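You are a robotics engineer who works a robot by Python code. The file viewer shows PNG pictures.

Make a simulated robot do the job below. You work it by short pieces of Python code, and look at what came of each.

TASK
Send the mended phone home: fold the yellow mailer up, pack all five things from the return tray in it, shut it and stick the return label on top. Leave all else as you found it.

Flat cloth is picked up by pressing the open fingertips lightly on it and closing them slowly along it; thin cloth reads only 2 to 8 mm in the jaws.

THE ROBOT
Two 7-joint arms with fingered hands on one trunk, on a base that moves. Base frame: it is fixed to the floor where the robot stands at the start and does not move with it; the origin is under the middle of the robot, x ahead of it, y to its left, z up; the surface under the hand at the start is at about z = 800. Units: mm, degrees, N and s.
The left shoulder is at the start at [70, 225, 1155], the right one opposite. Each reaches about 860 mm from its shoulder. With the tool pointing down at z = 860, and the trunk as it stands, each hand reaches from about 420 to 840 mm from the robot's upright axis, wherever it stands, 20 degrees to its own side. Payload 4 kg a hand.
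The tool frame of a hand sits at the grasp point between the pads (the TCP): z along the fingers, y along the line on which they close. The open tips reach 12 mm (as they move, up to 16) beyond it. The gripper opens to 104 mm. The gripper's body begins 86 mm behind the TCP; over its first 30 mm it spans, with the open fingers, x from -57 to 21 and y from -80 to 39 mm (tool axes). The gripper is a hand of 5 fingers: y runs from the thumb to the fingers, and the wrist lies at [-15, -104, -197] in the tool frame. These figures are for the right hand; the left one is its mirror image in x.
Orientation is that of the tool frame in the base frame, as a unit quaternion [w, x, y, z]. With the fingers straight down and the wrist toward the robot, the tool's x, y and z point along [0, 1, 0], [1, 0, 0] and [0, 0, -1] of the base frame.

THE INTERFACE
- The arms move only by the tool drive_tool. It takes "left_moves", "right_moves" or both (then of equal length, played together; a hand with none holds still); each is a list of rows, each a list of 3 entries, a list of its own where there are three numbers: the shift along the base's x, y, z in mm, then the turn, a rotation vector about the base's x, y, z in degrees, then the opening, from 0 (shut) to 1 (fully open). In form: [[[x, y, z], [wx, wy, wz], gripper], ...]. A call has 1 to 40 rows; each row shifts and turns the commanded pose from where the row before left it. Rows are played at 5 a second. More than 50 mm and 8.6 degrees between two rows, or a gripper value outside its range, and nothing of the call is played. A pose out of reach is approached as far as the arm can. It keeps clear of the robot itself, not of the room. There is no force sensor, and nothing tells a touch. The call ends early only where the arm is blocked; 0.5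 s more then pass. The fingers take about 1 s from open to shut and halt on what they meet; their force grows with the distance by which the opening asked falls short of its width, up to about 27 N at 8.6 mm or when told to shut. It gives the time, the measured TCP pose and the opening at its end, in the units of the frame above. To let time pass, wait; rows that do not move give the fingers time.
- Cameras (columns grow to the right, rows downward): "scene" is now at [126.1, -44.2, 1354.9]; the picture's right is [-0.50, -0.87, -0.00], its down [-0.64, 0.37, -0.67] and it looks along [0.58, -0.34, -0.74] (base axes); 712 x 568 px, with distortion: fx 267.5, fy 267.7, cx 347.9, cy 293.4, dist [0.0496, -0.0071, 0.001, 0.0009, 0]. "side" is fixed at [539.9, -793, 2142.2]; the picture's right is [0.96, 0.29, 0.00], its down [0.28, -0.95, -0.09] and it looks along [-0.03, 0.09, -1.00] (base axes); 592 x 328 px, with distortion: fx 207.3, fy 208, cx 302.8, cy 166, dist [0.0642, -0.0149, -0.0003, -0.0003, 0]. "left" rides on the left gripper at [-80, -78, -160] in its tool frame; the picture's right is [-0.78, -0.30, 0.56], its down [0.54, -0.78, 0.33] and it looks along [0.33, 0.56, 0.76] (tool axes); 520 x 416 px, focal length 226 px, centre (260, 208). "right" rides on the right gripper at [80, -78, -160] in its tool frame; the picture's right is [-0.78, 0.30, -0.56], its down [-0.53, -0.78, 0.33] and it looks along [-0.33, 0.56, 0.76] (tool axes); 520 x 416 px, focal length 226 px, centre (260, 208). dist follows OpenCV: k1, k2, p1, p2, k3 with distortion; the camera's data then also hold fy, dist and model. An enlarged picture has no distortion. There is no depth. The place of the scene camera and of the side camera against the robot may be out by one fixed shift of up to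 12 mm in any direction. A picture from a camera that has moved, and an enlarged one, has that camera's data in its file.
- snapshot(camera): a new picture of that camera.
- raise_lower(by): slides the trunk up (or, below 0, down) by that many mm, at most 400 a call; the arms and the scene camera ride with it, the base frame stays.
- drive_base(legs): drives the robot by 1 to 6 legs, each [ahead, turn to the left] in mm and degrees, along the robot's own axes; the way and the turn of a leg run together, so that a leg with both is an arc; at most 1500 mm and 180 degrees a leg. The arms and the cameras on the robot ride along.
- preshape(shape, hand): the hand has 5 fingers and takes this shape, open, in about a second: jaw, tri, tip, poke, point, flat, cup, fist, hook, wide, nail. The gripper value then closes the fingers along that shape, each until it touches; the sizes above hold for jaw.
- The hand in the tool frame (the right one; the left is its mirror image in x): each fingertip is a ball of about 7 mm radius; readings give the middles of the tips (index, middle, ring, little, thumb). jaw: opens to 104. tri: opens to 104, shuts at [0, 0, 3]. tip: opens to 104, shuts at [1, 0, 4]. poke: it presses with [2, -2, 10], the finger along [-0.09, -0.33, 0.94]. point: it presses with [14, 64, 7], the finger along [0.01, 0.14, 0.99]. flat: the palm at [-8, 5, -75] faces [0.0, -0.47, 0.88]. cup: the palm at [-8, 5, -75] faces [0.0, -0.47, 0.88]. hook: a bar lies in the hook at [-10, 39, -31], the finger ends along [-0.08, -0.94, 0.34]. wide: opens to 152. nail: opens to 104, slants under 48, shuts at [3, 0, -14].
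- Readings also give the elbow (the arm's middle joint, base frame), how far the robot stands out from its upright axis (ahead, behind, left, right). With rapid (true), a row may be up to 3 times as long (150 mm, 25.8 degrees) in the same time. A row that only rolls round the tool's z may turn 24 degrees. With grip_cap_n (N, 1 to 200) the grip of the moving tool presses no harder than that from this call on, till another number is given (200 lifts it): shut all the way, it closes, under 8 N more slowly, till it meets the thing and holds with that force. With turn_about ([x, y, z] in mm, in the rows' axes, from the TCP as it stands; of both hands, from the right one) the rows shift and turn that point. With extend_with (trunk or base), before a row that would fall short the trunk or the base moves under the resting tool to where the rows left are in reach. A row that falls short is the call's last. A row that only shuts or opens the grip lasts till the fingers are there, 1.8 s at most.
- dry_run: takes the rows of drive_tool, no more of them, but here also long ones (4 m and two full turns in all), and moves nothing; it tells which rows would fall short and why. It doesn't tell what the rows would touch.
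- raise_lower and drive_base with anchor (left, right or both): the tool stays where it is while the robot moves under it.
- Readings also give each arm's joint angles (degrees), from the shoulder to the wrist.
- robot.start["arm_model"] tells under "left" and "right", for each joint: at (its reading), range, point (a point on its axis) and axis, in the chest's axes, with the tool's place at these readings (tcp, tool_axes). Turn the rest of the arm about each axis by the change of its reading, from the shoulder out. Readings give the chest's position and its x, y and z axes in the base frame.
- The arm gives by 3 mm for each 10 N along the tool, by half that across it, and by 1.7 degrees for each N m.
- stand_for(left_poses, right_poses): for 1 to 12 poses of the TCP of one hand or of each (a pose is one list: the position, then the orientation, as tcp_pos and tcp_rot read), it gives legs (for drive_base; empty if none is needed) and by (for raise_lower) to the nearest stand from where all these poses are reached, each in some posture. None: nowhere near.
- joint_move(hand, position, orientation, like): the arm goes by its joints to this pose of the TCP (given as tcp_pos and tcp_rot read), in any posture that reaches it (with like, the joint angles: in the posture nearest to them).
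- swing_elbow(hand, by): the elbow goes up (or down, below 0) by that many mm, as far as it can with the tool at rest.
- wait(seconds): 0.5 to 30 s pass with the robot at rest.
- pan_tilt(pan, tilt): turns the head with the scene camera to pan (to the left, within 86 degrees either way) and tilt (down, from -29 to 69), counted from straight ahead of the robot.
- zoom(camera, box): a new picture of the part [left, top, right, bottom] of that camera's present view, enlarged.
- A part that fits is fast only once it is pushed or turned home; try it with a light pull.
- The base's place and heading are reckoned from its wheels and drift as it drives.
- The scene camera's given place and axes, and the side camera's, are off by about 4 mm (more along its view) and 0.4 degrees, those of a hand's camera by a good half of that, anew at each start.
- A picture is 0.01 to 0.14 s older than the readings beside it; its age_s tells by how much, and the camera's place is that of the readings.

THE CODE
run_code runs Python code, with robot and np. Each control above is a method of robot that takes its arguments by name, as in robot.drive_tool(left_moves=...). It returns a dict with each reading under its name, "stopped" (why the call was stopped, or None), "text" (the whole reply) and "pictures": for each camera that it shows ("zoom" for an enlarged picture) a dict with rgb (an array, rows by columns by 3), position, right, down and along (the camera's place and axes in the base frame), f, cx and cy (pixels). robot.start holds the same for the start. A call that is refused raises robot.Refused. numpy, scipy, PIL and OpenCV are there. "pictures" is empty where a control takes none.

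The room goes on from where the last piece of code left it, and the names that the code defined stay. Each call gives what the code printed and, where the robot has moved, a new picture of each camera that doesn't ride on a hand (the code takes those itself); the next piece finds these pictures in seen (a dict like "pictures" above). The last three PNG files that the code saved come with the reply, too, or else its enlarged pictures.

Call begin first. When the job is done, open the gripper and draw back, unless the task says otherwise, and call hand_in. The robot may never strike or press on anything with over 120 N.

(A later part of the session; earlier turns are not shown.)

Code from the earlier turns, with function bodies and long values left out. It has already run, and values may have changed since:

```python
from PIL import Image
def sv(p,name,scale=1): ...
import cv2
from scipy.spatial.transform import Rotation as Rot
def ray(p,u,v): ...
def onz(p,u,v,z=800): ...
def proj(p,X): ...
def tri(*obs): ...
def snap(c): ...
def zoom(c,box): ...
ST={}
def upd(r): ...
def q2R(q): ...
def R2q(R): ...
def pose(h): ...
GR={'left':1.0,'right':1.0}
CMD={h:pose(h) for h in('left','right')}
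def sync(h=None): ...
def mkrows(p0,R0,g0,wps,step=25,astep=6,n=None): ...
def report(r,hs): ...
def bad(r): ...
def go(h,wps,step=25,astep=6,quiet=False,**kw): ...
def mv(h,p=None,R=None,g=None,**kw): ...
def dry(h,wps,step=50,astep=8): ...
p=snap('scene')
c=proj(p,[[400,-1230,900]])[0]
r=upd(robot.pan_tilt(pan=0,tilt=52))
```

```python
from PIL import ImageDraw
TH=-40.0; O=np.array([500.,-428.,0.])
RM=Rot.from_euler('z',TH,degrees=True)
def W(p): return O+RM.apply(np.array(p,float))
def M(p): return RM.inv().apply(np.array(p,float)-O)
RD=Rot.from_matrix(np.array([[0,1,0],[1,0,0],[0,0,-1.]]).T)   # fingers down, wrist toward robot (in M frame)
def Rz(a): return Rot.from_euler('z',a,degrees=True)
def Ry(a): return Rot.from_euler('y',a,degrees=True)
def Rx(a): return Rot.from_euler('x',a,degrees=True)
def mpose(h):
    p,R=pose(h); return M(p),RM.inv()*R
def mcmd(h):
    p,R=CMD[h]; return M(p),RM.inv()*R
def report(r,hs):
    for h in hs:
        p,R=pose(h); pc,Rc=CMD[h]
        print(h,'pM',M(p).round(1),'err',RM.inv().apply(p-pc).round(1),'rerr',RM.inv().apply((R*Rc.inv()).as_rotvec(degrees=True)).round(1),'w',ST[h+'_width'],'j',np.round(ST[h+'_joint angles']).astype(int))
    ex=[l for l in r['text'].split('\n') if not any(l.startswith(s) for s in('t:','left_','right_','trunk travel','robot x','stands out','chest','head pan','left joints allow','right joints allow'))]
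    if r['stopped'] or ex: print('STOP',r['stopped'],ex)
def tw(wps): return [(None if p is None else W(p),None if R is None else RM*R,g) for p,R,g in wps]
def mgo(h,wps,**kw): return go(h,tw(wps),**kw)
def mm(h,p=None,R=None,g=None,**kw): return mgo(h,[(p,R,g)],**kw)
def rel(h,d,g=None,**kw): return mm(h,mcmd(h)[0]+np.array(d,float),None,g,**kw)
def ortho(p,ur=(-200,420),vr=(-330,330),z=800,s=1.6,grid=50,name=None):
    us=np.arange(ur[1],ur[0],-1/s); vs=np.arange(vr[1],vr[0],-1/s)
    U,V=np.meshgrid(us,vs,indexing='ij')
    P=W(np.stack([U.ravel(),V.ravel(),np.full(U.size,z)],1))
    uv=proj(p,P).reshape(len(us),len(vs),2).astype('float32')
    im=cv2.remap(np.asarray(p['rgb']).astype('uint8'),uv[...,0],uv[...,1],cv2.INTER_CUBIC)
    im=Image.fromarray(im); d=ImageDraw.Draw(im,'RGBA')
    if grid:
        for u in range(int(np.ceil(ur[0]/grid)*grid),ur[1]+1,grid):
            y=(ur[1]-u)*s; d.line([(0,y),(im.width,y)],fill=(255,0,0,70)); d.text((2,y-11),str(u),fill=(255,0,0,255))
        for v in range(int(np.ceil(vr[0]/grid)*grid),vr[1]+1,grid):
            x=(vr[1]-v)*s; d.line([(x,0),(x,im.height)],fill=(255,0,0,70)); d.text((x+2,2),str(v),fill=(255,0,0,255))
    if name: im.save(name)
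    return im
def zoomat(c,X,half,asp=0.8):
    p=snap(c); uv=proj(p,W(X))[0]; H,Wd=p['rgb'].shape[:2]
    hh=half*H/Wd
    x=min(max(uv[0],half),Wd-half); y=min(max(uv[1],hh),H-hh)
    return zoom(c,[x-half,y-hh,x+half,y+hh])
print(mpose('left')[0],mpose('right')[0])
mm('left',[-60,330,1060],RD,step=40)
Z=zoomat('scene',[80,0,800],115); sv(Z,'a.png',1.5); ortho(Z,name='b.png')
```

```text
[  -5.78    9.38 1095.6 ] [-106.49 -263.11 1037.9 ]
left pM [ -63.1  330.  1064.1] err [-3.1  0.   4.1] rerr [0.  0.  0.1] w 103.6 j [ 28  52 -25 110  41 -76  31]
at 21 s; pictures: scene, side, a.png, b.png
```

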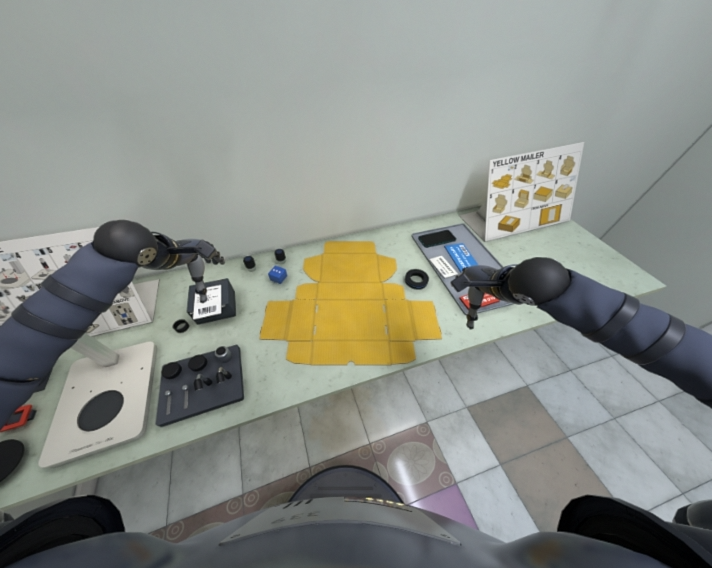

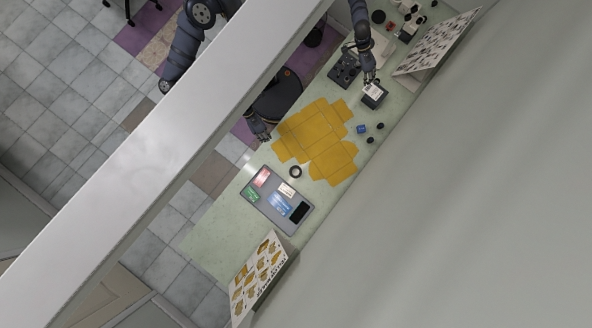

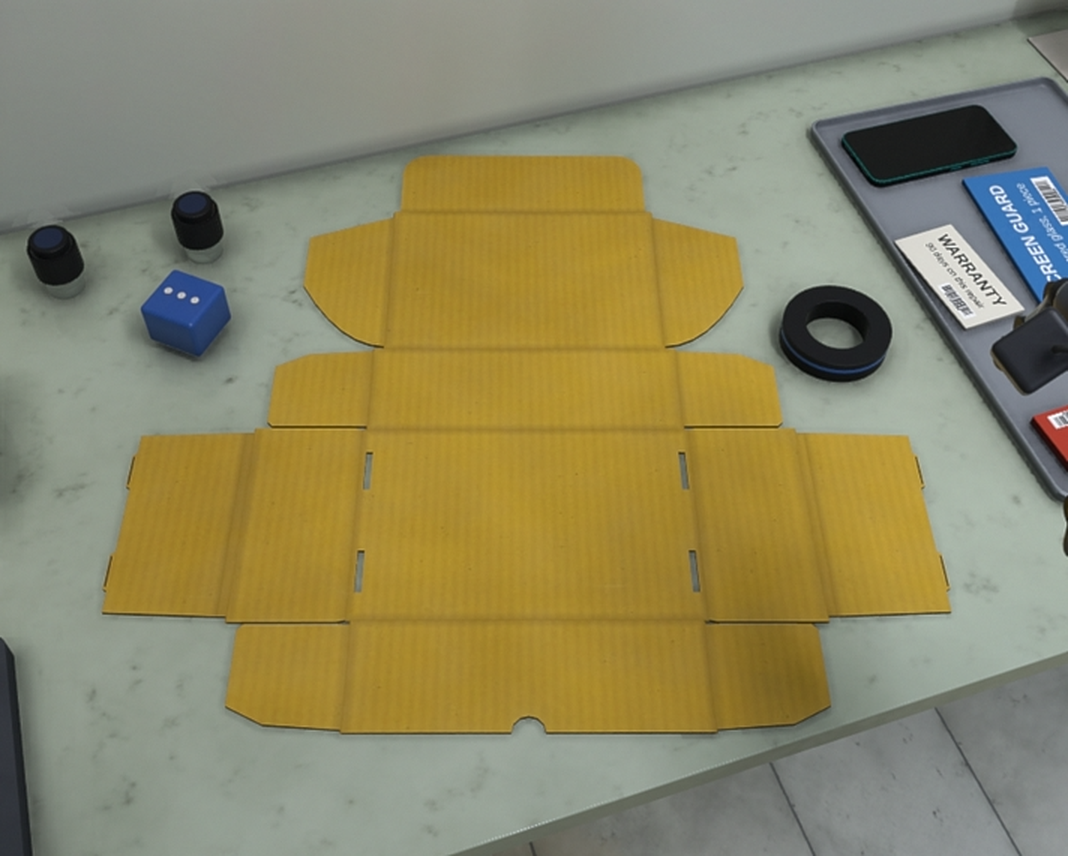

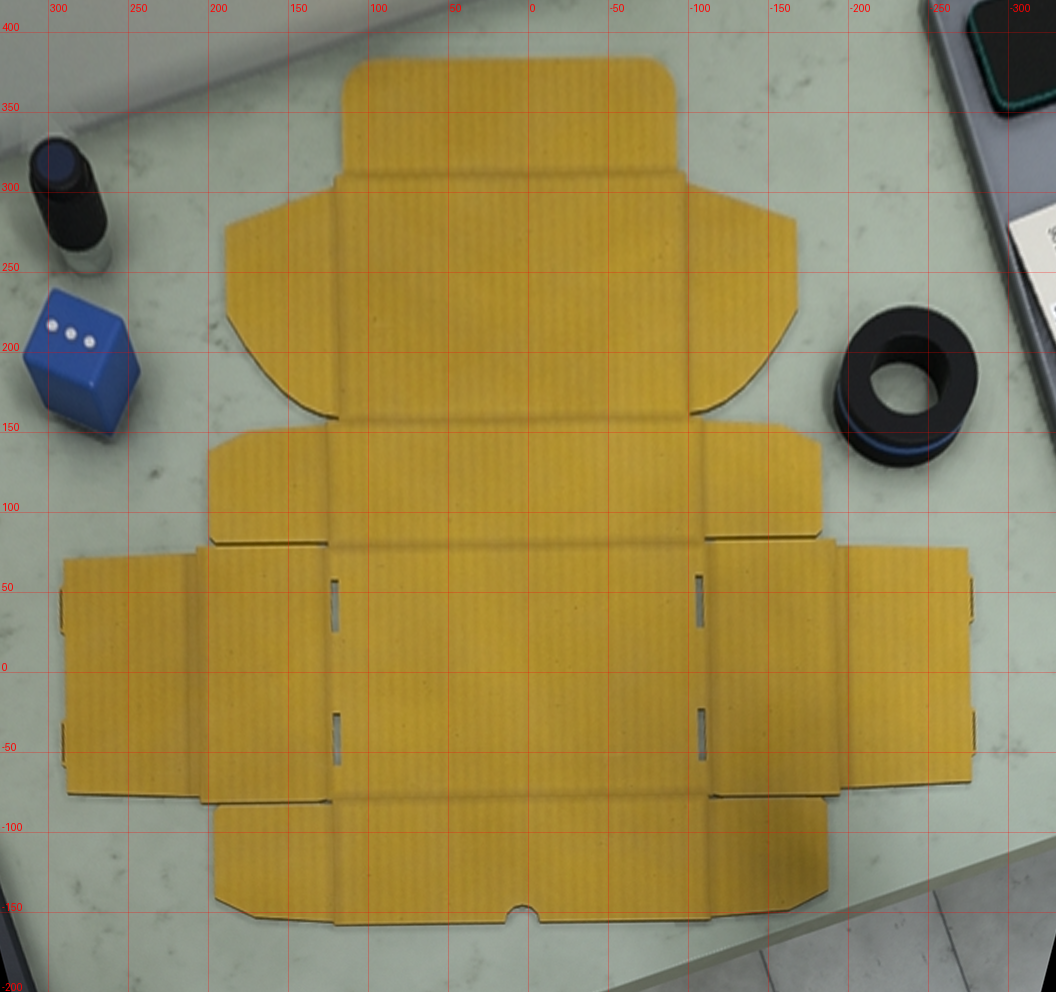

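```python
mm('right',[-40,-190,930],RD,step=40)
mm('left',[-40,200,930],RD,step=40)
upd(robot.wait(seconds=0.5))
R1=snap('right');L1=snap('left')
sv(R1,'a.png',2);sv(L1,'b.png',2)
a=ortho(R1,(-180,180),(-300,300),s=1.7);b=ortho(L1,(-180,180),(-300,300),s=1.7)
im=Image.new('RGB',(a.width,a.height*2));im.paste(a,(0,0));im.paste(b,(0,a.height));im.save('c.png')
```

```text
right pM [ -43.3 -187.8  932.3] err [-3.3  2.2  2.3] rerr [ 0.1 -0.3  0.1] w 103.5 j [ 36  41 -56  99  23 -65  53]
left pM [-45.2 199.4 936.3] err [-5.2 -0.6  6.3] rerr [0.  0.  0.1] w 103.6 j [ 26  31 -39  98  17 -70  40]
at 25 s; pictures: scene, side, a.png, b.png, c.png
```

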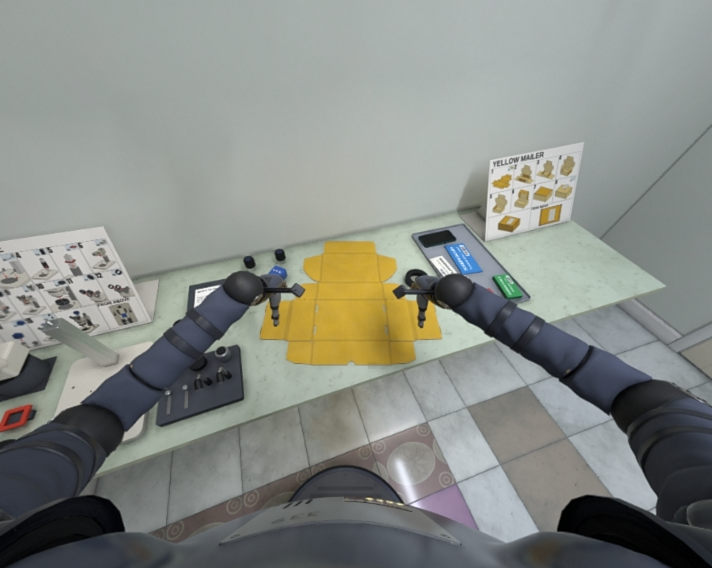

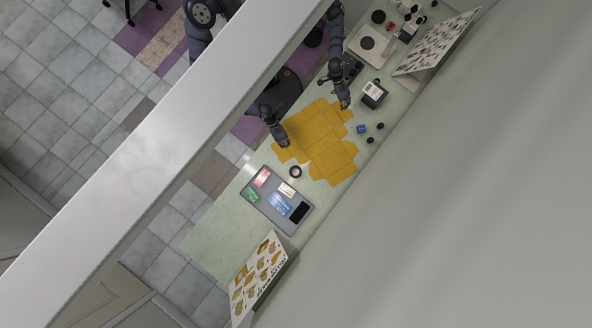

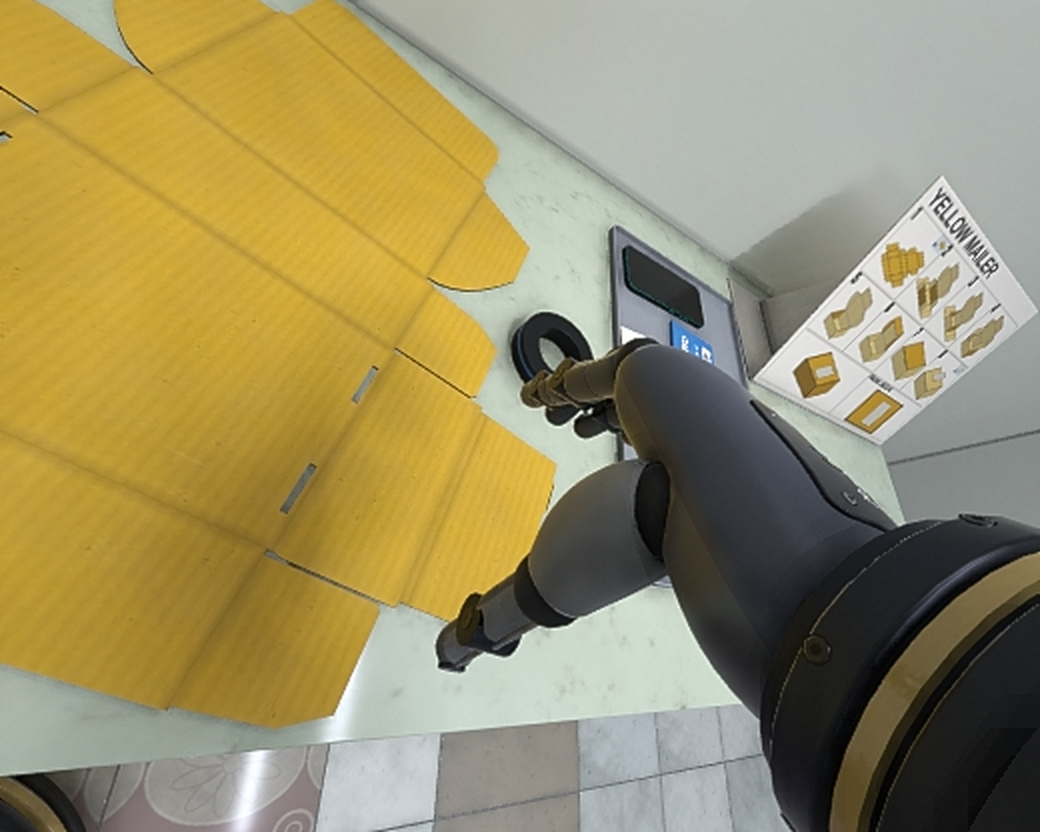

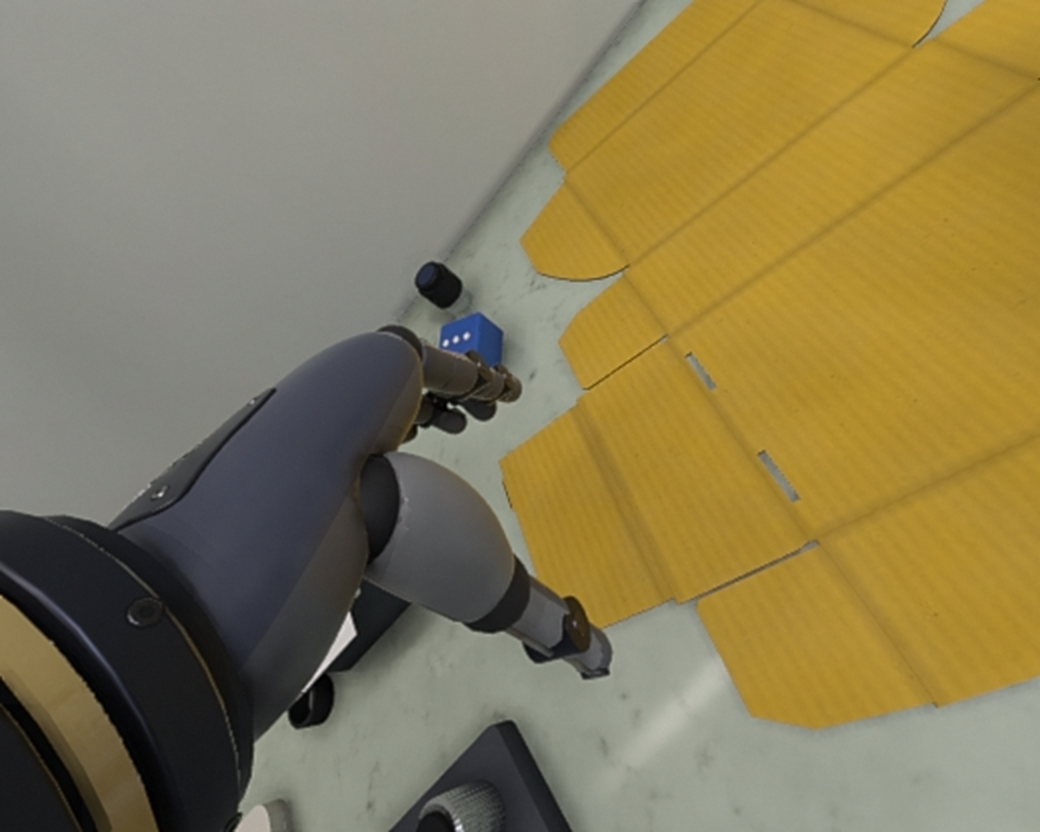

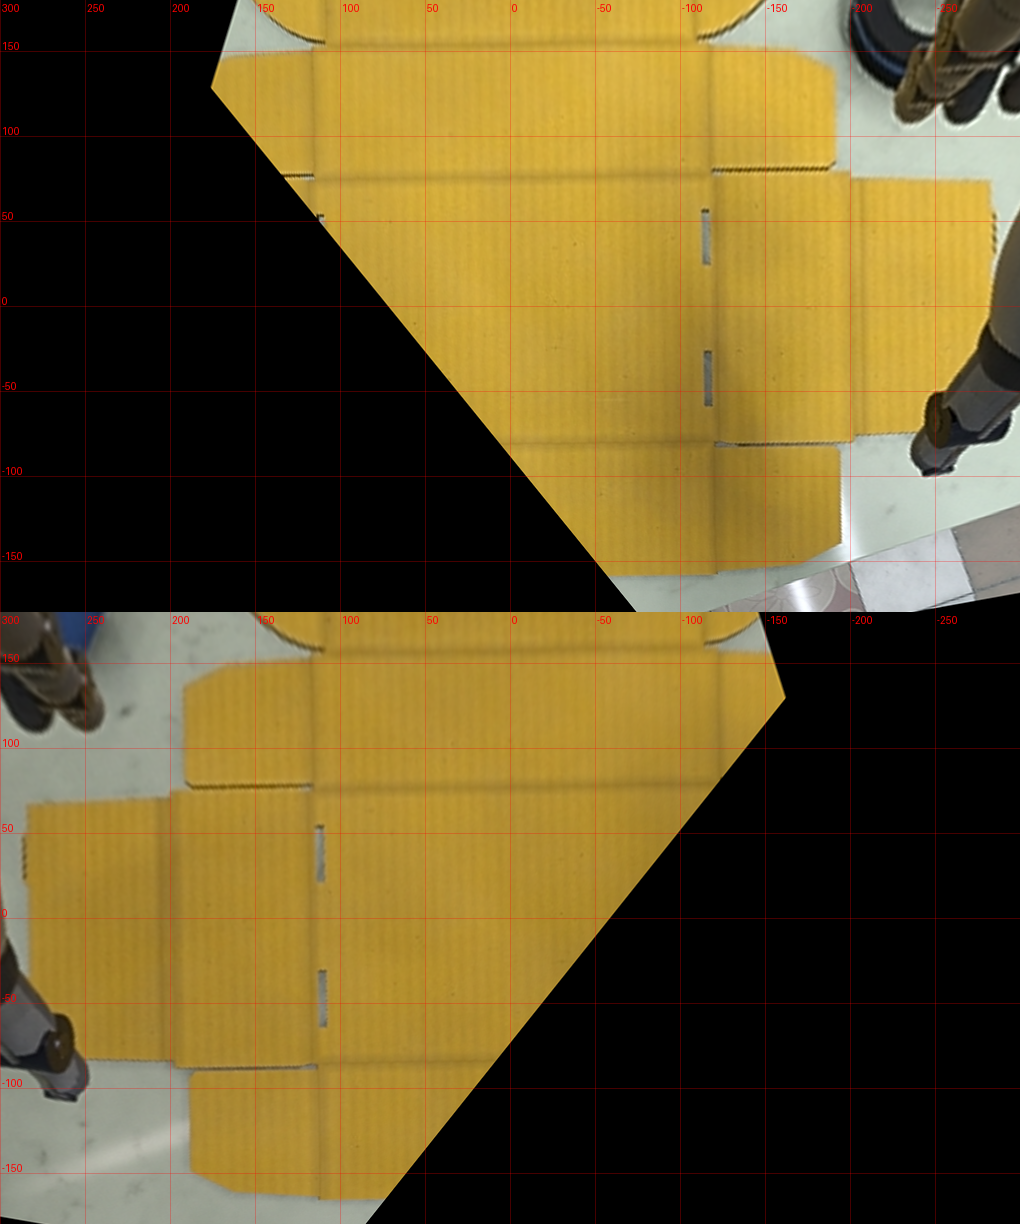

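```python
sync()
def shape(h,s):
    r=upd(robot.preshape(shape=s,hand=h)); GR[h]=1.0; return r
def grip(h,g,n=1,**kw):
    r=upd(robot.drive_tool(**{h+'_moves':[[[0,0,0],[0,0,0],float(g)]]*n},**kw)); GR[h]=g; return r
mm('right',[-40,-130,950],Rz(45)*RD,step=40)
ims=[]
for s,g in [('nail',1),('nail',0.45),('nail',0.2),('nail',0),('point',1),('flat',1),('jaw',0),('hook',1),('poke',1)]:
    if ST['right_shape']!=s: shape('right',s)
    if g<1: grip('right',g,2)
    print(s,g,ST['right_width'],ST['right_fingertips'])
    p,R=mpose('right')
    z=zoomat('scene',p+R.apply([0,10,-30]),50)
    ims.append(Image.fromarray(z['rgb']).resize((474,380)))
im=Image.new('RGB',(474*3,380*3))
for i,a in enumerate(ims): im.paste(a,(474*(i%3),380*(i//3)))
im.save('a.png')
```

```text
right pM [ -39.9 -132.4  949.7] err [ 0.1 -2.4 -0.3] rerr [ 0.1 -0.3 -0.1] w 103.5 j [ 48  42 -65  91  60 -48  -1]
nail 1 99.0 [[-0.1, 59.0, 3.3], [-8.8, -2.9, -42.7], [-25.4, -7.7, -51.3], [-36.0, -8.6, -55.1], [-0.6, -58.9, 2.0]]
nail 0.45 47.8 [[0.4, 30.0, -14.0], [-9.0, -4.0, -47.1], [-24.6, -6.8, -55.1], [-36.4, -9.1, -62.5], [0.9, -30.5, -14.4]]
nail 0.2 20.5 [[2.9, 17.8, -14.4], [-9.0, -4.0, -47.1], [-25.1, -6.7, -56.4], [-36.1, -7.3, -62.0], [1.8, -18.2, -14.8]]
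nail 0 0.1 [[4.5, 2.8, -14.0], [-9.0, -3.7, -48.8], [-25.2, -7.5, -56.8], [-36.1, -7.1, -63.6], [3.4, -6.4, -15.6]]
point 1 0.1 [[13.6, 66.0, -2.0], [-10.6, -6.5, -56.0], [-25.0, -10.1, -57.7], [-38.2, -10.7, -60.5], [17.9, 33.0, -27.6]]
flat 1 0.1 [[11.5, 94.5, -23.5], [-11.1, 99.0, -11.6], [-31.5, 89.6, -15.5], [-56.9, 67.2, -29.2], [41.7, 55.4, -48.5]]
jaw 0 0.3 [[3.9, 3.5, 4.0], [-11.3, 2.1, 2.6], [-27.4, 3.8, 0.9], [-42.8, 41.8, -11.4], [-1.1, -3.1, 1.7]]
hook 1 40.2 [[7.5, 32.9, -16.9], [-10.3, 40.7, -8.1], [-29.1, 33.2, -15.1], [-48.5, 23.5, -28.8], [48.5, 50.5, -41.9]]
poke 1 0.0 [[2.5, 1.1, 3.0], [-10.3, -2.5, -42.7], [-25.0, -6.7, -48.4], [-39.0, -9.1, -54.8], [11.7, 0.9, -38.2]]
at 44 s; pictures: scene, side, a.png
```

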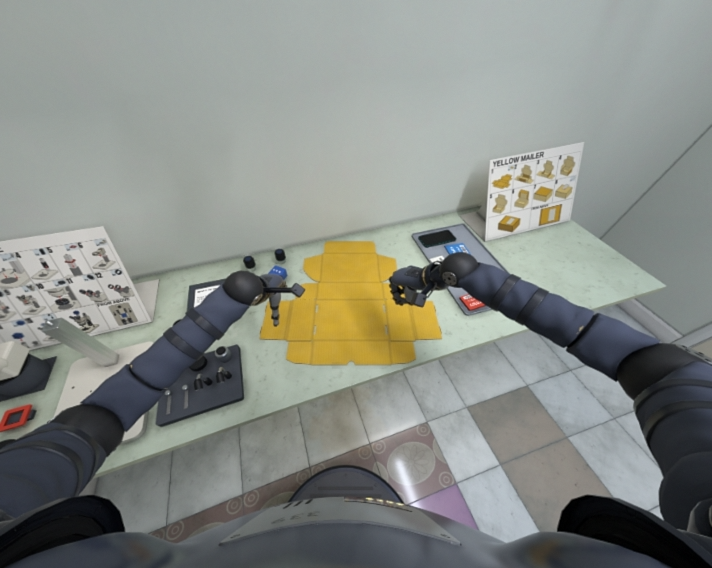

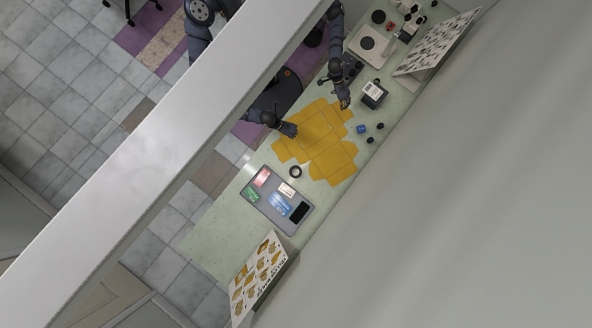

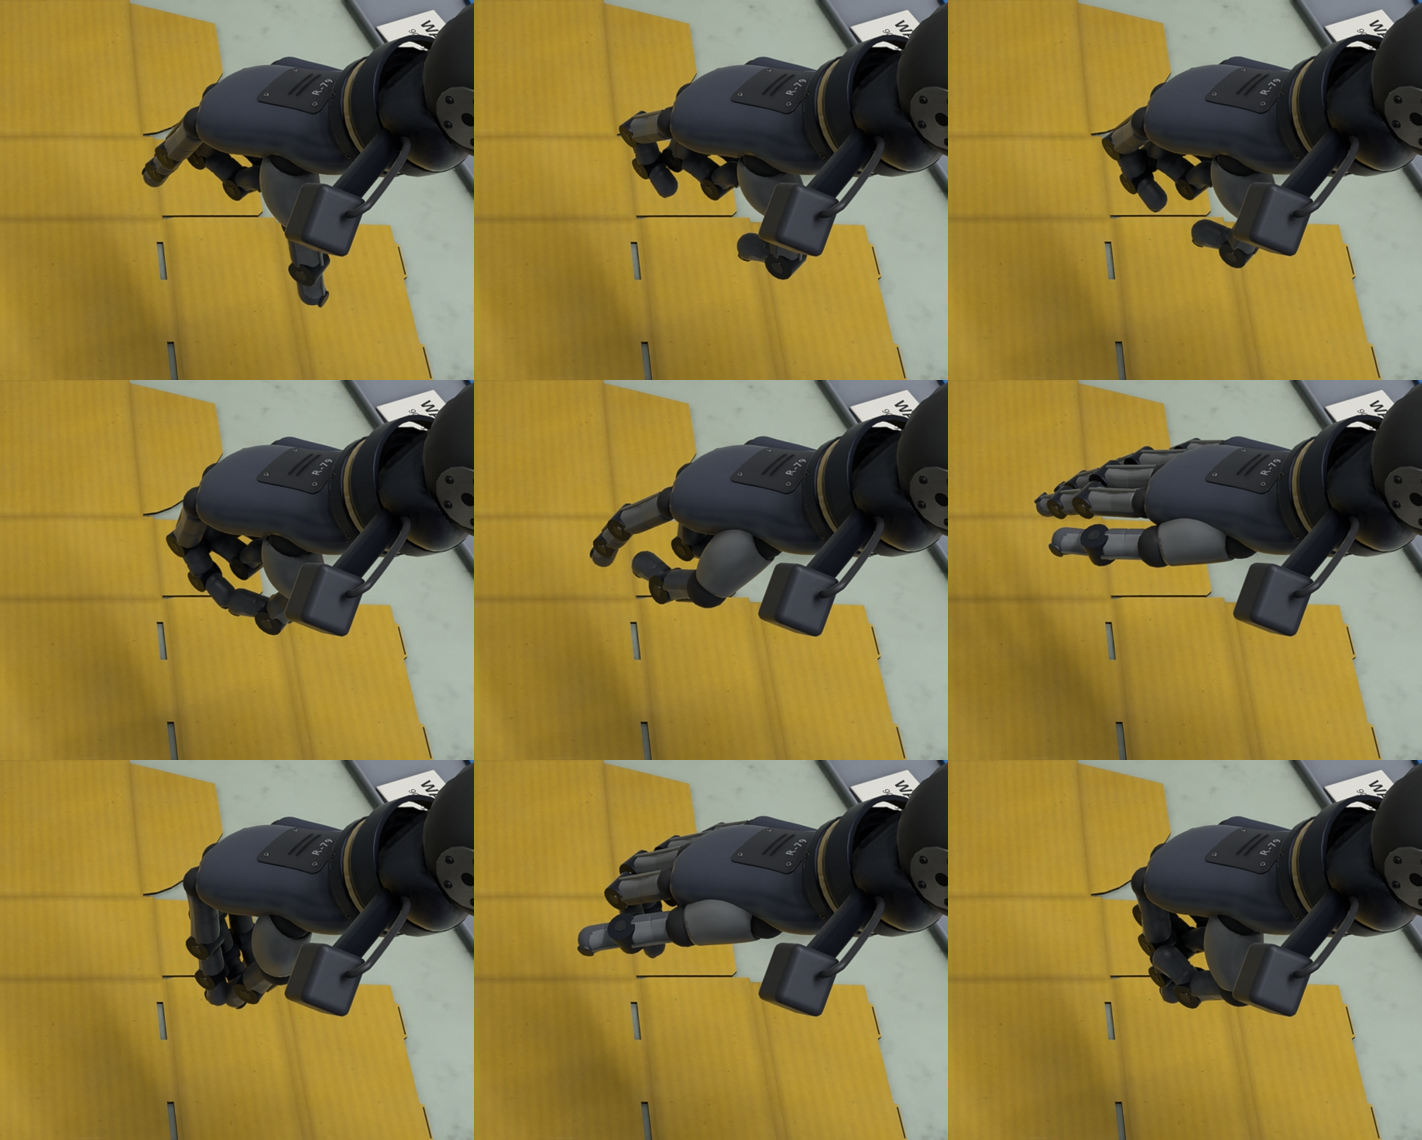

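```python
from scipy.optimize import least_squares
AM=robot.start['arm_model']
def fk(h,q,full=False):
    m=AM[h]; R=np.eye(3); t=np.zeros(3); pts=[]
    for i in range(7):
        a=np.array(m['axis'][i]); a=a/np.linalg.norm(a); p=np.array(m['point'][i])
        pts.append(R@p+t)
        th=np.radians(q[i]-m['at'][i]); K=np.array([[0,-a[2],a[1]],[a[2],0,-a[0]],[-a[1],a[0],0]])
        Ri=np.eye(3)+np.sin(th)*K+(1-np.cos(th))*K@K
        t=R@(p-Ri@p)+t; R=R@Ri
    P=R@np.array(m['tcp'])+t; Rt=R@np.array(m['tool_axes']).T
    return (P,Rt,np.array(pts)) if full else (P,Rt)
def chest(): return np.array(ST['chest position']),np.array(ST['chest axes']).T
for h in('left','right'):
    c,C=chest(); P,Rt=fk(h,ST[h+'_joint angles']); print(c+C@P-pose(h)[0],(Rot.from_matrix(C@Rt)*pose(h)[1].inv()).as_rotvec(degrees=True))
def ik(h,pM,RMm,q0=None,dz=0,dM=(0,0),w=0.02):
    c,C=chest(); c=c+np.array([0,0,dz])+RM.apply([dM[0],dM[1],0])
    Pt=C.T@(W(pM)-c); Rt=C.T@(RM*RMm).as_matrix()
    rg=np.array(AM[h]['range']); lo,hi=rg[:,0]+3,rg[:,1]-3
    q0=np.clip(np.array(ST[h+'_joint angles'] if q0 is None else q0,float),lo+.1,hi-.1)
    def f(q):
        P,R=fk(h,q); return np.r_[P-Pt,Rot.from_matrix(R@Rt.T).as_rotvec(degrees=True)*3,w*(q-q0)]
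    s=least_squares(f,q0,bounds=(lo,hi),max_nfev=60)
    e=f(s.x); P,R,pts=fk(h,s.x,True)
    return s.x.round(),round(float(np.linalg.norm(e[:6])),1),np.array([M(c+C@x) for x in pts[[3,5]]]).round()
Rv=Ry(50)*Rz(90)*RD
print(Rv.as_matrix().T)
print(ik('right',[-40,-20,1020],Rv))
print(M(chest()[0]), M(snap('scene')['position']))
```

```text
[-0.07 -0.67 -1.02] [-0.07  0.05  0.11]
[ 0.01 -0.21 -0.7 ] [-0.16  0.    0.14]
[[-0.64  0.    0.77]
 [ 0.    1.   -0.  ]
 [-0.77  0.   -0.64]]
(array([  71.,   -3.,  -57.,    7.,  102., -101.,  -61.]), 35.6, array([[-222., -177., 1252.],
       [  73., -140., 1162.]]))
[-608.65    7.4  1348.4 ] [-475.54    8.53 1543.5 ]
at 44 s; pictures: none, as the robot has not moved
```

```python
def Rxz(x,z):
    z=np.array(z,float);z/=np.linalg.norm(z);x=np.array(x,float);x-=z*(x@z);x/=np.linalg.norm(x)
    return Rot.from_matrix(np.stack([x,np.cross(z,x),z],1))
Rv=Rxz([-0.7,0,0.7],[0,1,-0.1])
print(ik('right',[-60,0,1120],Rv))
shape('right','nail')
mgo('right',[([-60,-100,1060],None,None),([-60,0,1120],Rv,None)],step=40,astep=8)
ims=[]
for s,g in [('nail',1),('nail',0.45),('nail',0.2),('nail',0),('point',1),('jaw',1)]:
    if ST['right_shape']!=s: shape('right',s)
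    if g<1: grip('right',g,2)
    print(s,g,ST['right_width'],ST['right_fingertips'])
    p,R=mpose('right')
    z=zoomat('scene',p+R.apply([0,0,-35]),48)
    ims.append(Image.fromarray(z['rgb']))
im=Image.new('RGB',(712*2,571*3))
for i,a in enumerate(ims): im.paste(a,(712*(i%2),571*(i//2)))
im.save('a.png')
```

```text
(array([ 15.,   6.,  -9.,  83., 118., -54., -47.]), 0.0, array([[-430., -247., 1037.],
       [-123., -205., 1056.]]))
right pM [ -60.    -2.1 1121. ] err [ 0.  -2.1  1. ] rerr [-0.1  0.1 -0. ] w 103.1 j [ 18  16 -21  83 135 -46 -56]
nail 1 103.1 [[-0.3, 58.0, 2.9], [-9.0, -3.6, -47.1], [-25.3, -7.7, -55.0], [-36.4, -7.6, -61.8], [0.0, -60.0, 1.9]]
nail 0.45 46.6 [[1.7, 30.0, -14.3], [-9.3, -3.2, -47.5], [-25.3, -7.7, -55.0], [-36.6, -8.3, -61.6], [0.3, -31.4, -13.9]]
nail 0.2 20.1 [[2.9, 16.6, -14.2], [-8.9, -4.0, -47.1], [-25.3, -7.7, -55.0], [-36.4, -7.7, -62.8], [2.8, -18.5, -15.4]]
nail 0 0.3 [[5.8, 3.7, -14.5], [-9.7, -4.0, -49.8], [-25.8, -6.9, -57.5], [-36.1, -8.2, -64.1], [1.8, -5.8, -16.4]]
point 1 0.3 [[14.1, 66.1, -1.6], [-9.2, -8.5, -54.6], [-25.5, -11.1, -55.8], [-36.6, -9.8, -62.3], [18.5, 32.2, -26.4]]
jaw 1 94.0 [[6.0, 58.1, 3.1], [-11.5, 54.8, 4.3], [-28.1, 50.6, 1.5], [-42.4, 47.7, -14.2], [2.1, -52.0, 3.8]]
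at 56 s; pictures: scene, side, a.png
```

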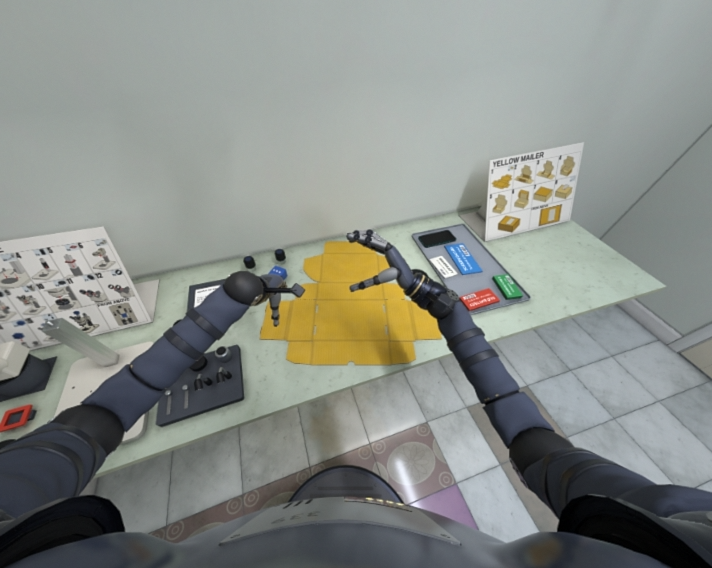

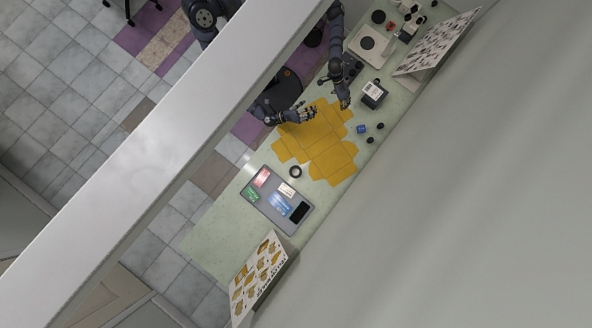

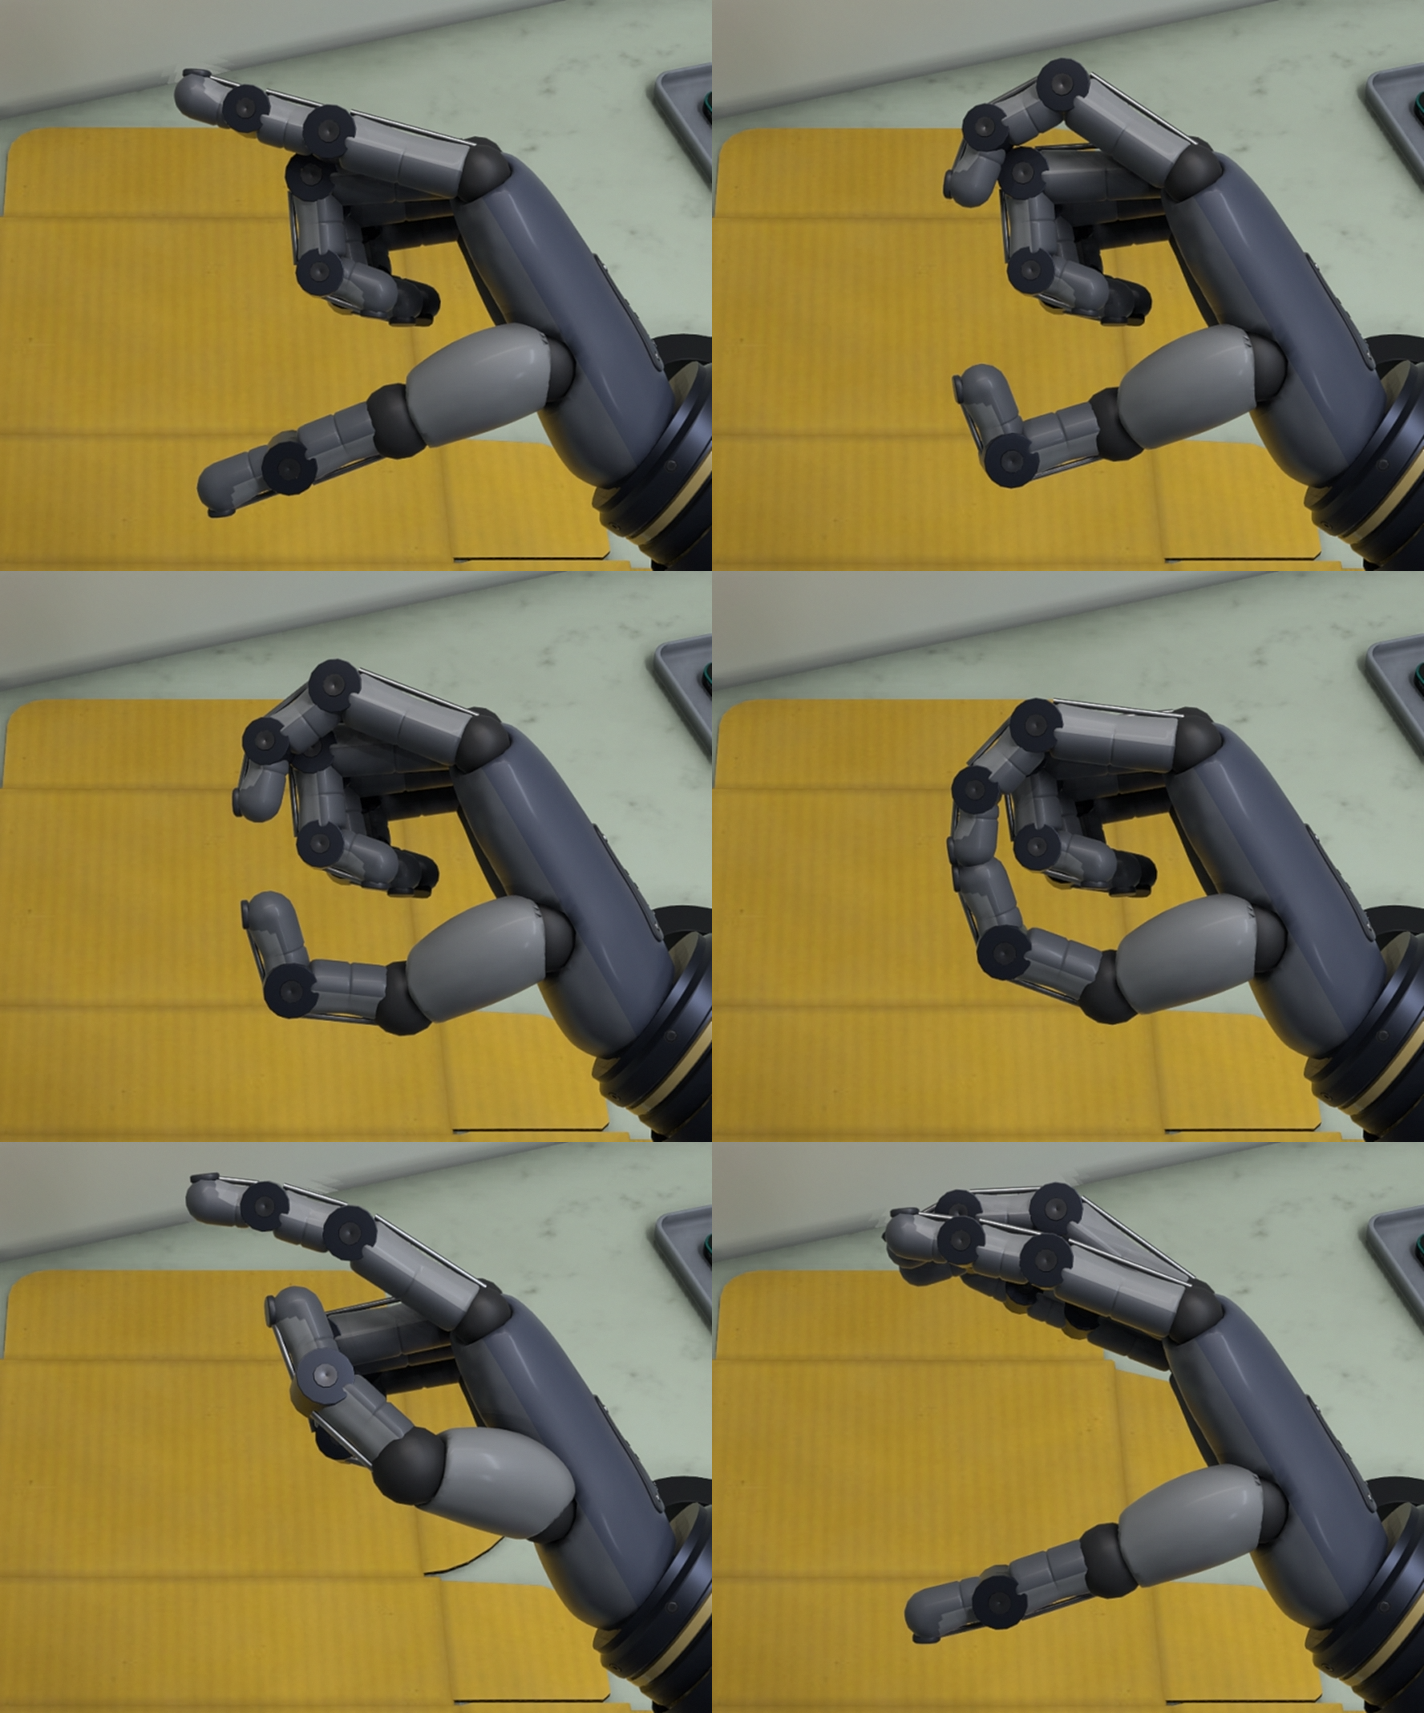

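```python
shape('right','nail')
mgo('right',[([-150,-170,1000],Rz(10)*RD,0.45)],step=40,astep=8)
RL=Rz(-70)*RD
print(ik('left',[35,60,815],RL))
mgo('left',[([35,60,880],RL,0.5),([35,60,826],RL,0.5)],step=30,astep=8)
upd(robot.wait(seconds=0.5)); print(mpose('left')[0]-mcmd('left')[0]); sync('left')
def tips(h):
    p,R=mpose(h); return p+R.apply(np.array(ST[h+'_fingertips']))
for z in [822,820,818,816,814,812]:
    mm('left',[35,60,z],RL,quiet=True)
    print(z,mpose('left')[0],tips('left')[:,2],np.array(ST['left_fingertips'])[:,2])
```

```text
right pM [-151.  -172.  1000.4] err [-1.  -2.   0.4] rerr [-0.1 -0.1 -0.3] w 46.1 j [ 25  49 -46 127  25 -76  49]
(array([ 55.,  -5., -29.,   8.,  66., -49., -86.]), 8.3, array([[-262.,  196., 1176.],
       [   1.,  162., 1015.]]))
left pM [ 33.6  63.4 836.2] err [-1.4  3.4 10.2] rerr [-0.5 -0.   0.1] w 51.1 j [ 58  -4 -44   7  82 -51 -84]
STOP None ['left hand out of reach, approached as far as the arm can: row 11 (row 11: the arm is stretched; short by 14.0 mm and 0.0 degrees)']
[-0.1  -0.35 -0.1 ]
left pM [ 33.7  62.9 835.9] err [-1.3  2.9 13.9] rerr [-0.5 -0.3  0.2] w 51.2 j [ 58  -4 -49   6  87 -51 -85]
STOP None ['left hand out of reach, approached as far as the arm can: row 1 (row 1: the arm is stretched; short by 14.0 mm and 0.0 degrees)']
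822 [ 33.68  62.85 835.9 ] [831.72 832.35 837.08 848.62 832.28] [  4.5   3.9  -0.8 -12.3   3.3]
left pM [ 32.3  63.4 834.9] err [-2.7  3.4 14.9] rerr [-0.4 -0.1  0.1] w 51.2 j [ 58  -4 -49   6  87 -51 -86]
STOP None ['left hand out of reach, approached as far as the arm can: row 1 (row 1: the arm is stretched; short by 15.0 mm and 1.0 degrees)']
820 [ 32.31  63.4  834.9 ] [830.61 831.2  835.89 847.38 831.39] [  4.5   3.9  -0.8 -12.3   3.3]
left pM [ 31.8  61.8 833.1] err [-3.2  1.8 15.1] rerr [-0.2 -0.3  0.1] w 51.2 j [ 58  -4 -49   6  87 -50 -85]
STOP None ['left hand out of reach, approached as far as the arm can: row 1 (row 1: the arm is stretched; short by 16.0 mm and 0.0 degrees)']
818 [ 31.81  61.81 833.1 ] [828.76 829.42 834.17 845.73 829.62] [  4.5   3.9  -0.8 -12.3   3.3]
left pM [ 31.8  62.  832.9] err [-3.2  2.  16.9] rerr [ 0.1 -0.2 -0.2] w 51.2 j [ 58  -4 -54   6  91 -50 -86]
STOP None ['left hand out of reach, approached as far as the arm can: row 1 (row 1: the arm is stretched; short by 17.0 mm and 0.0 degrees)']
816 [ 31.76  62.03 832.9 ] [828.35 829.02 833.78 845.35 829.62] [  4.5   3.9  -0.8 -12.3   3.3]
left pM [ 30.5  61.4 832.8] err [-4.5  1.4 18.8] rerr [ 0.1 -0.2 -0.3] w 51.2 j [ 58  -5 -54   5  91 -51 -86]
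STOP None ['left hand out of reach, approached as far as the arm can: row 1 (row 1: the arm is stretched; short by 19.0 mm and 0.0 degrees)']
814 [ 30.5   61.36 832.8 ] [828.25 828.92 833.68 845.25 829.52] [  4.5   3.9  -0.8 -12.3   3.3]
left pM [ 30.3  61.9 832. ] err [-4.7  1.9 20. ] rerr [ 0.1 -0.2 -0.3] w 51.2 j [ 58  -5 -53   5  91 -50 -86]
STOP None ['left hand out of reach, approached as far as the arm can: row 1 (row 1: the arm is stretched; short by 20.0 mm and 0.0 degrees)']
812 [ 30.26  61.94 832.  ] [827.45 828.12 832.88 844.45 828.72] [  4.5   3.9  -0.8 -12.3   3.3]
at 67 s; pictures: scene, side
```

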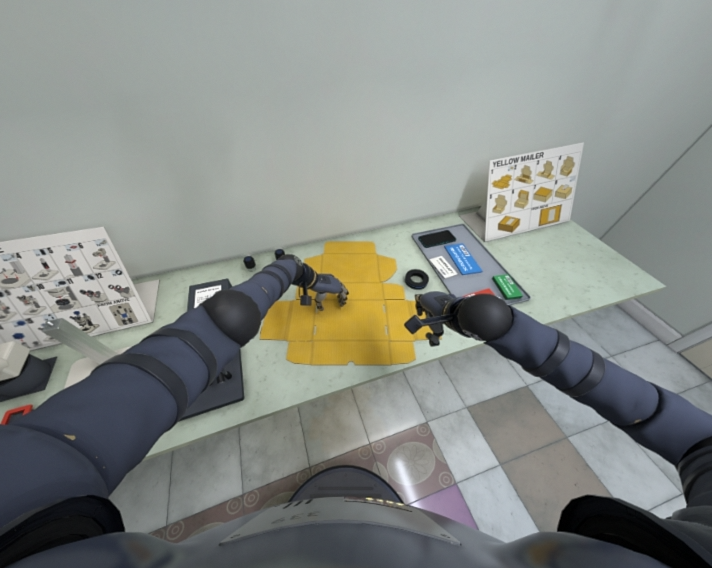

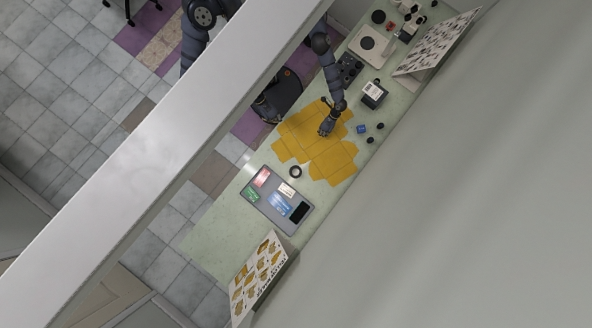

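```python
class Bad(Exception): pass
_go=go
def go(h,wps,ok=False,**kw):
    r=_go(h,wps,**kw)
    if bad(r) and not ok: raise Bad()
    return r
def settle(t=0.5):
    upd(robot.wait(seconds=t)); sync()
def trunk(by,anchor='both'):
    r=upd(robot.raise_lower(by=by,anchor=anchor) if anchor else robot.raise_lower(by=by)); settle(); print('chest',M(chest()[0]),r['stopped'],mpose('left')[0],mpose('right')[0])
mm('left',[20,70,900],RL)
trunk(-140)
mgo('left',[([35,60,880],RL,0.5),([35,60,826],RL,0.5)],step=30,astep=8)
settle()
for z in [822,820,818,816,814,812]:
    mm('left',[35,60,z],RL,quiet=True)
    print(z,mpose('left')[0],tips('left')[:,2],np.array(ST['left_fingertips'])[:,2])
```

```text
left pM [ 19.8  69.1 899.6] err [-0.2 -0.9 -0.4] rerr [0.1 0.1 0.3] w 51.2 j [ 53  14 -60  48  81 -54 -54]
chest [-609.53    7.05 1211.9 ] None [ 21.1   67.57 898.2 ] [-149.61 -170.96 1001.8 ]
left pM [ 34.7  59.9 826.2] err [-0.3 -0.1  0.2] rerr [-0.5  0.2 -0.3] w 51.2 j [ 59  15 -60  52  82 -60 -49]
822 [ 34.16  60.26 820.5 ] [815.98 816.61 821.34 832.87 817.21] [  4.5   3.9  -0.8 -12.3   3.3]
820 [ 34.55  63.06 817.6 ] [813.08 813.71 818.44 829.97 814.31] [  4.5   3.9  -0.8 -12.3   3.3]
818 [ 35.1   62.09 816.9 ] [812.38 813.01 817.74 829.27 813.61] [  4.5   3.9  -0.8 -12.3   3.3]
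816 [ 35.    61.74 815.3 ] [810.78 811.41 816.14 827.67 812.01] [  4.5   3.9  -0.8 -12.3   3.3]
814 [ 35.05  61.53 815.1 ] [810.61 810.89 816.06 827.63 811.76] [  4.5   4.3  -0.8 -12.3   3.3]
812 [ 34.22  60.96 815.5 ] [811.08 811.35 816.54 828.11 812.09] [  4.5   4.3  -0.8 -12.3   3.3]
at 77 s; pictures: scene, side
```

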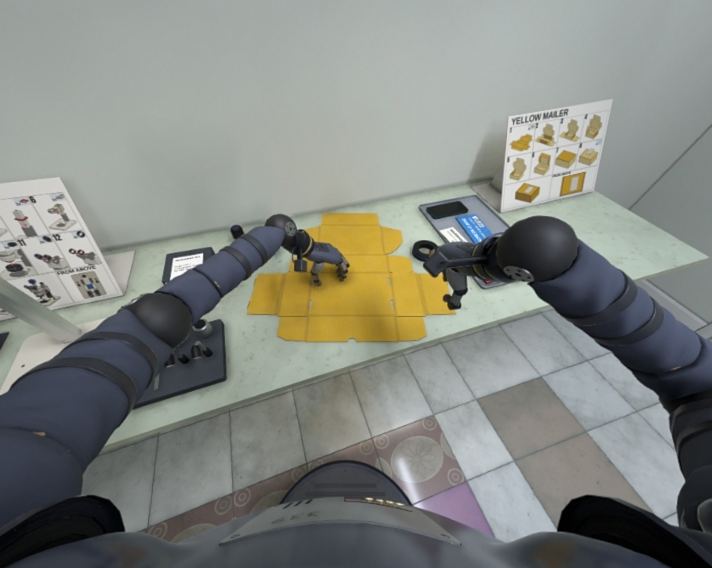

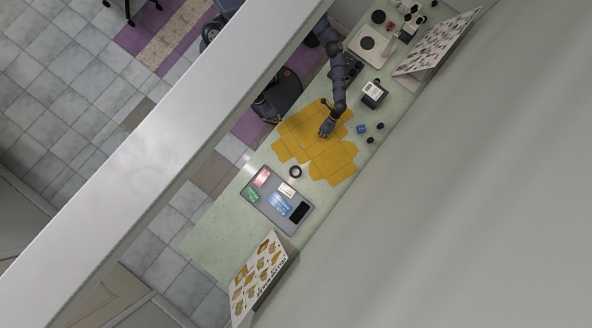

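```python
def at(pt,X,R): return np.array(X,float)-R.apply(np.array(pt,float))
THB={'right':np.array([0.5,-31,-14.]),'left':np.array([-0.5,-31,-14.])}
RS=Ry(-8)*RD
T=THB['right']
mgo('right',[(at(T,[-175,-60,860],RS),RS,0.45),(at(T,[-175,-60,820],RS),RS,0.45)],step=30)
upd(robot.wait(seconds=0.5)); print(mpose('right')[0]-mcmd('right')[0]); sync('right')
for z in [816,814,812,810,808]:
    mm('right',at(T,[-175,-60,z],RS),RS,quiet=True)
    print(z,mpose('right')[0]-mcmd('right')[0],tips('right')[[0,4]].round(1).tolist(),ST['right_fingertips'][4])
def views(X,cams=('right','left','scene'),half=(70,70,45)):
    for c,hf,n in zip(cams,half,'abc'): sv(zoomat(c,X,hf),n+'.png',1.3)
views([-160,-60,805],half=(50,60,30))
```

```text
right pM [-143.5  -61.   808.7] err [-1.2 -0.5 -1.8] rerr [-0.1 -0.1  0.3] w 44.7 j [ 26  29 -63 117  -5 -83  67]
[-0.97 -0.5  -1.75]
816 [-0.1  -0.29  1.95] [[-115.4, -60.1, 826.2], [-174.9, -59.3, 817.8]] [1.5, -30.8, -13.9]
814 [-0.47 -0.47  0.45] [[-115.8, -60.2, 822.7], [-175.3, -59.4, 814.3]] [1.5, -30.8, -13.9]
812 [0.64 0.07 0.05] [[-114.6, -59.7, 820.3], [-174.2, -58.9, 811.9]] [1.5, -30.8, -13.9]
810 [0.2  0.75 1.95] [[-115.1, -59.1, 820.2], [-174.6, -58.2, 811.8]] [1.5, -30.8, -13.9]
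808 [-0.05  0.27  1.35] [[-115.4, -59.5, 817.6], [-174.9, -58.7, 809.2]] [1.5, -30.8, -13.9]
at 83 s; pictures: scene, side, a.png, b.png, c.png
```

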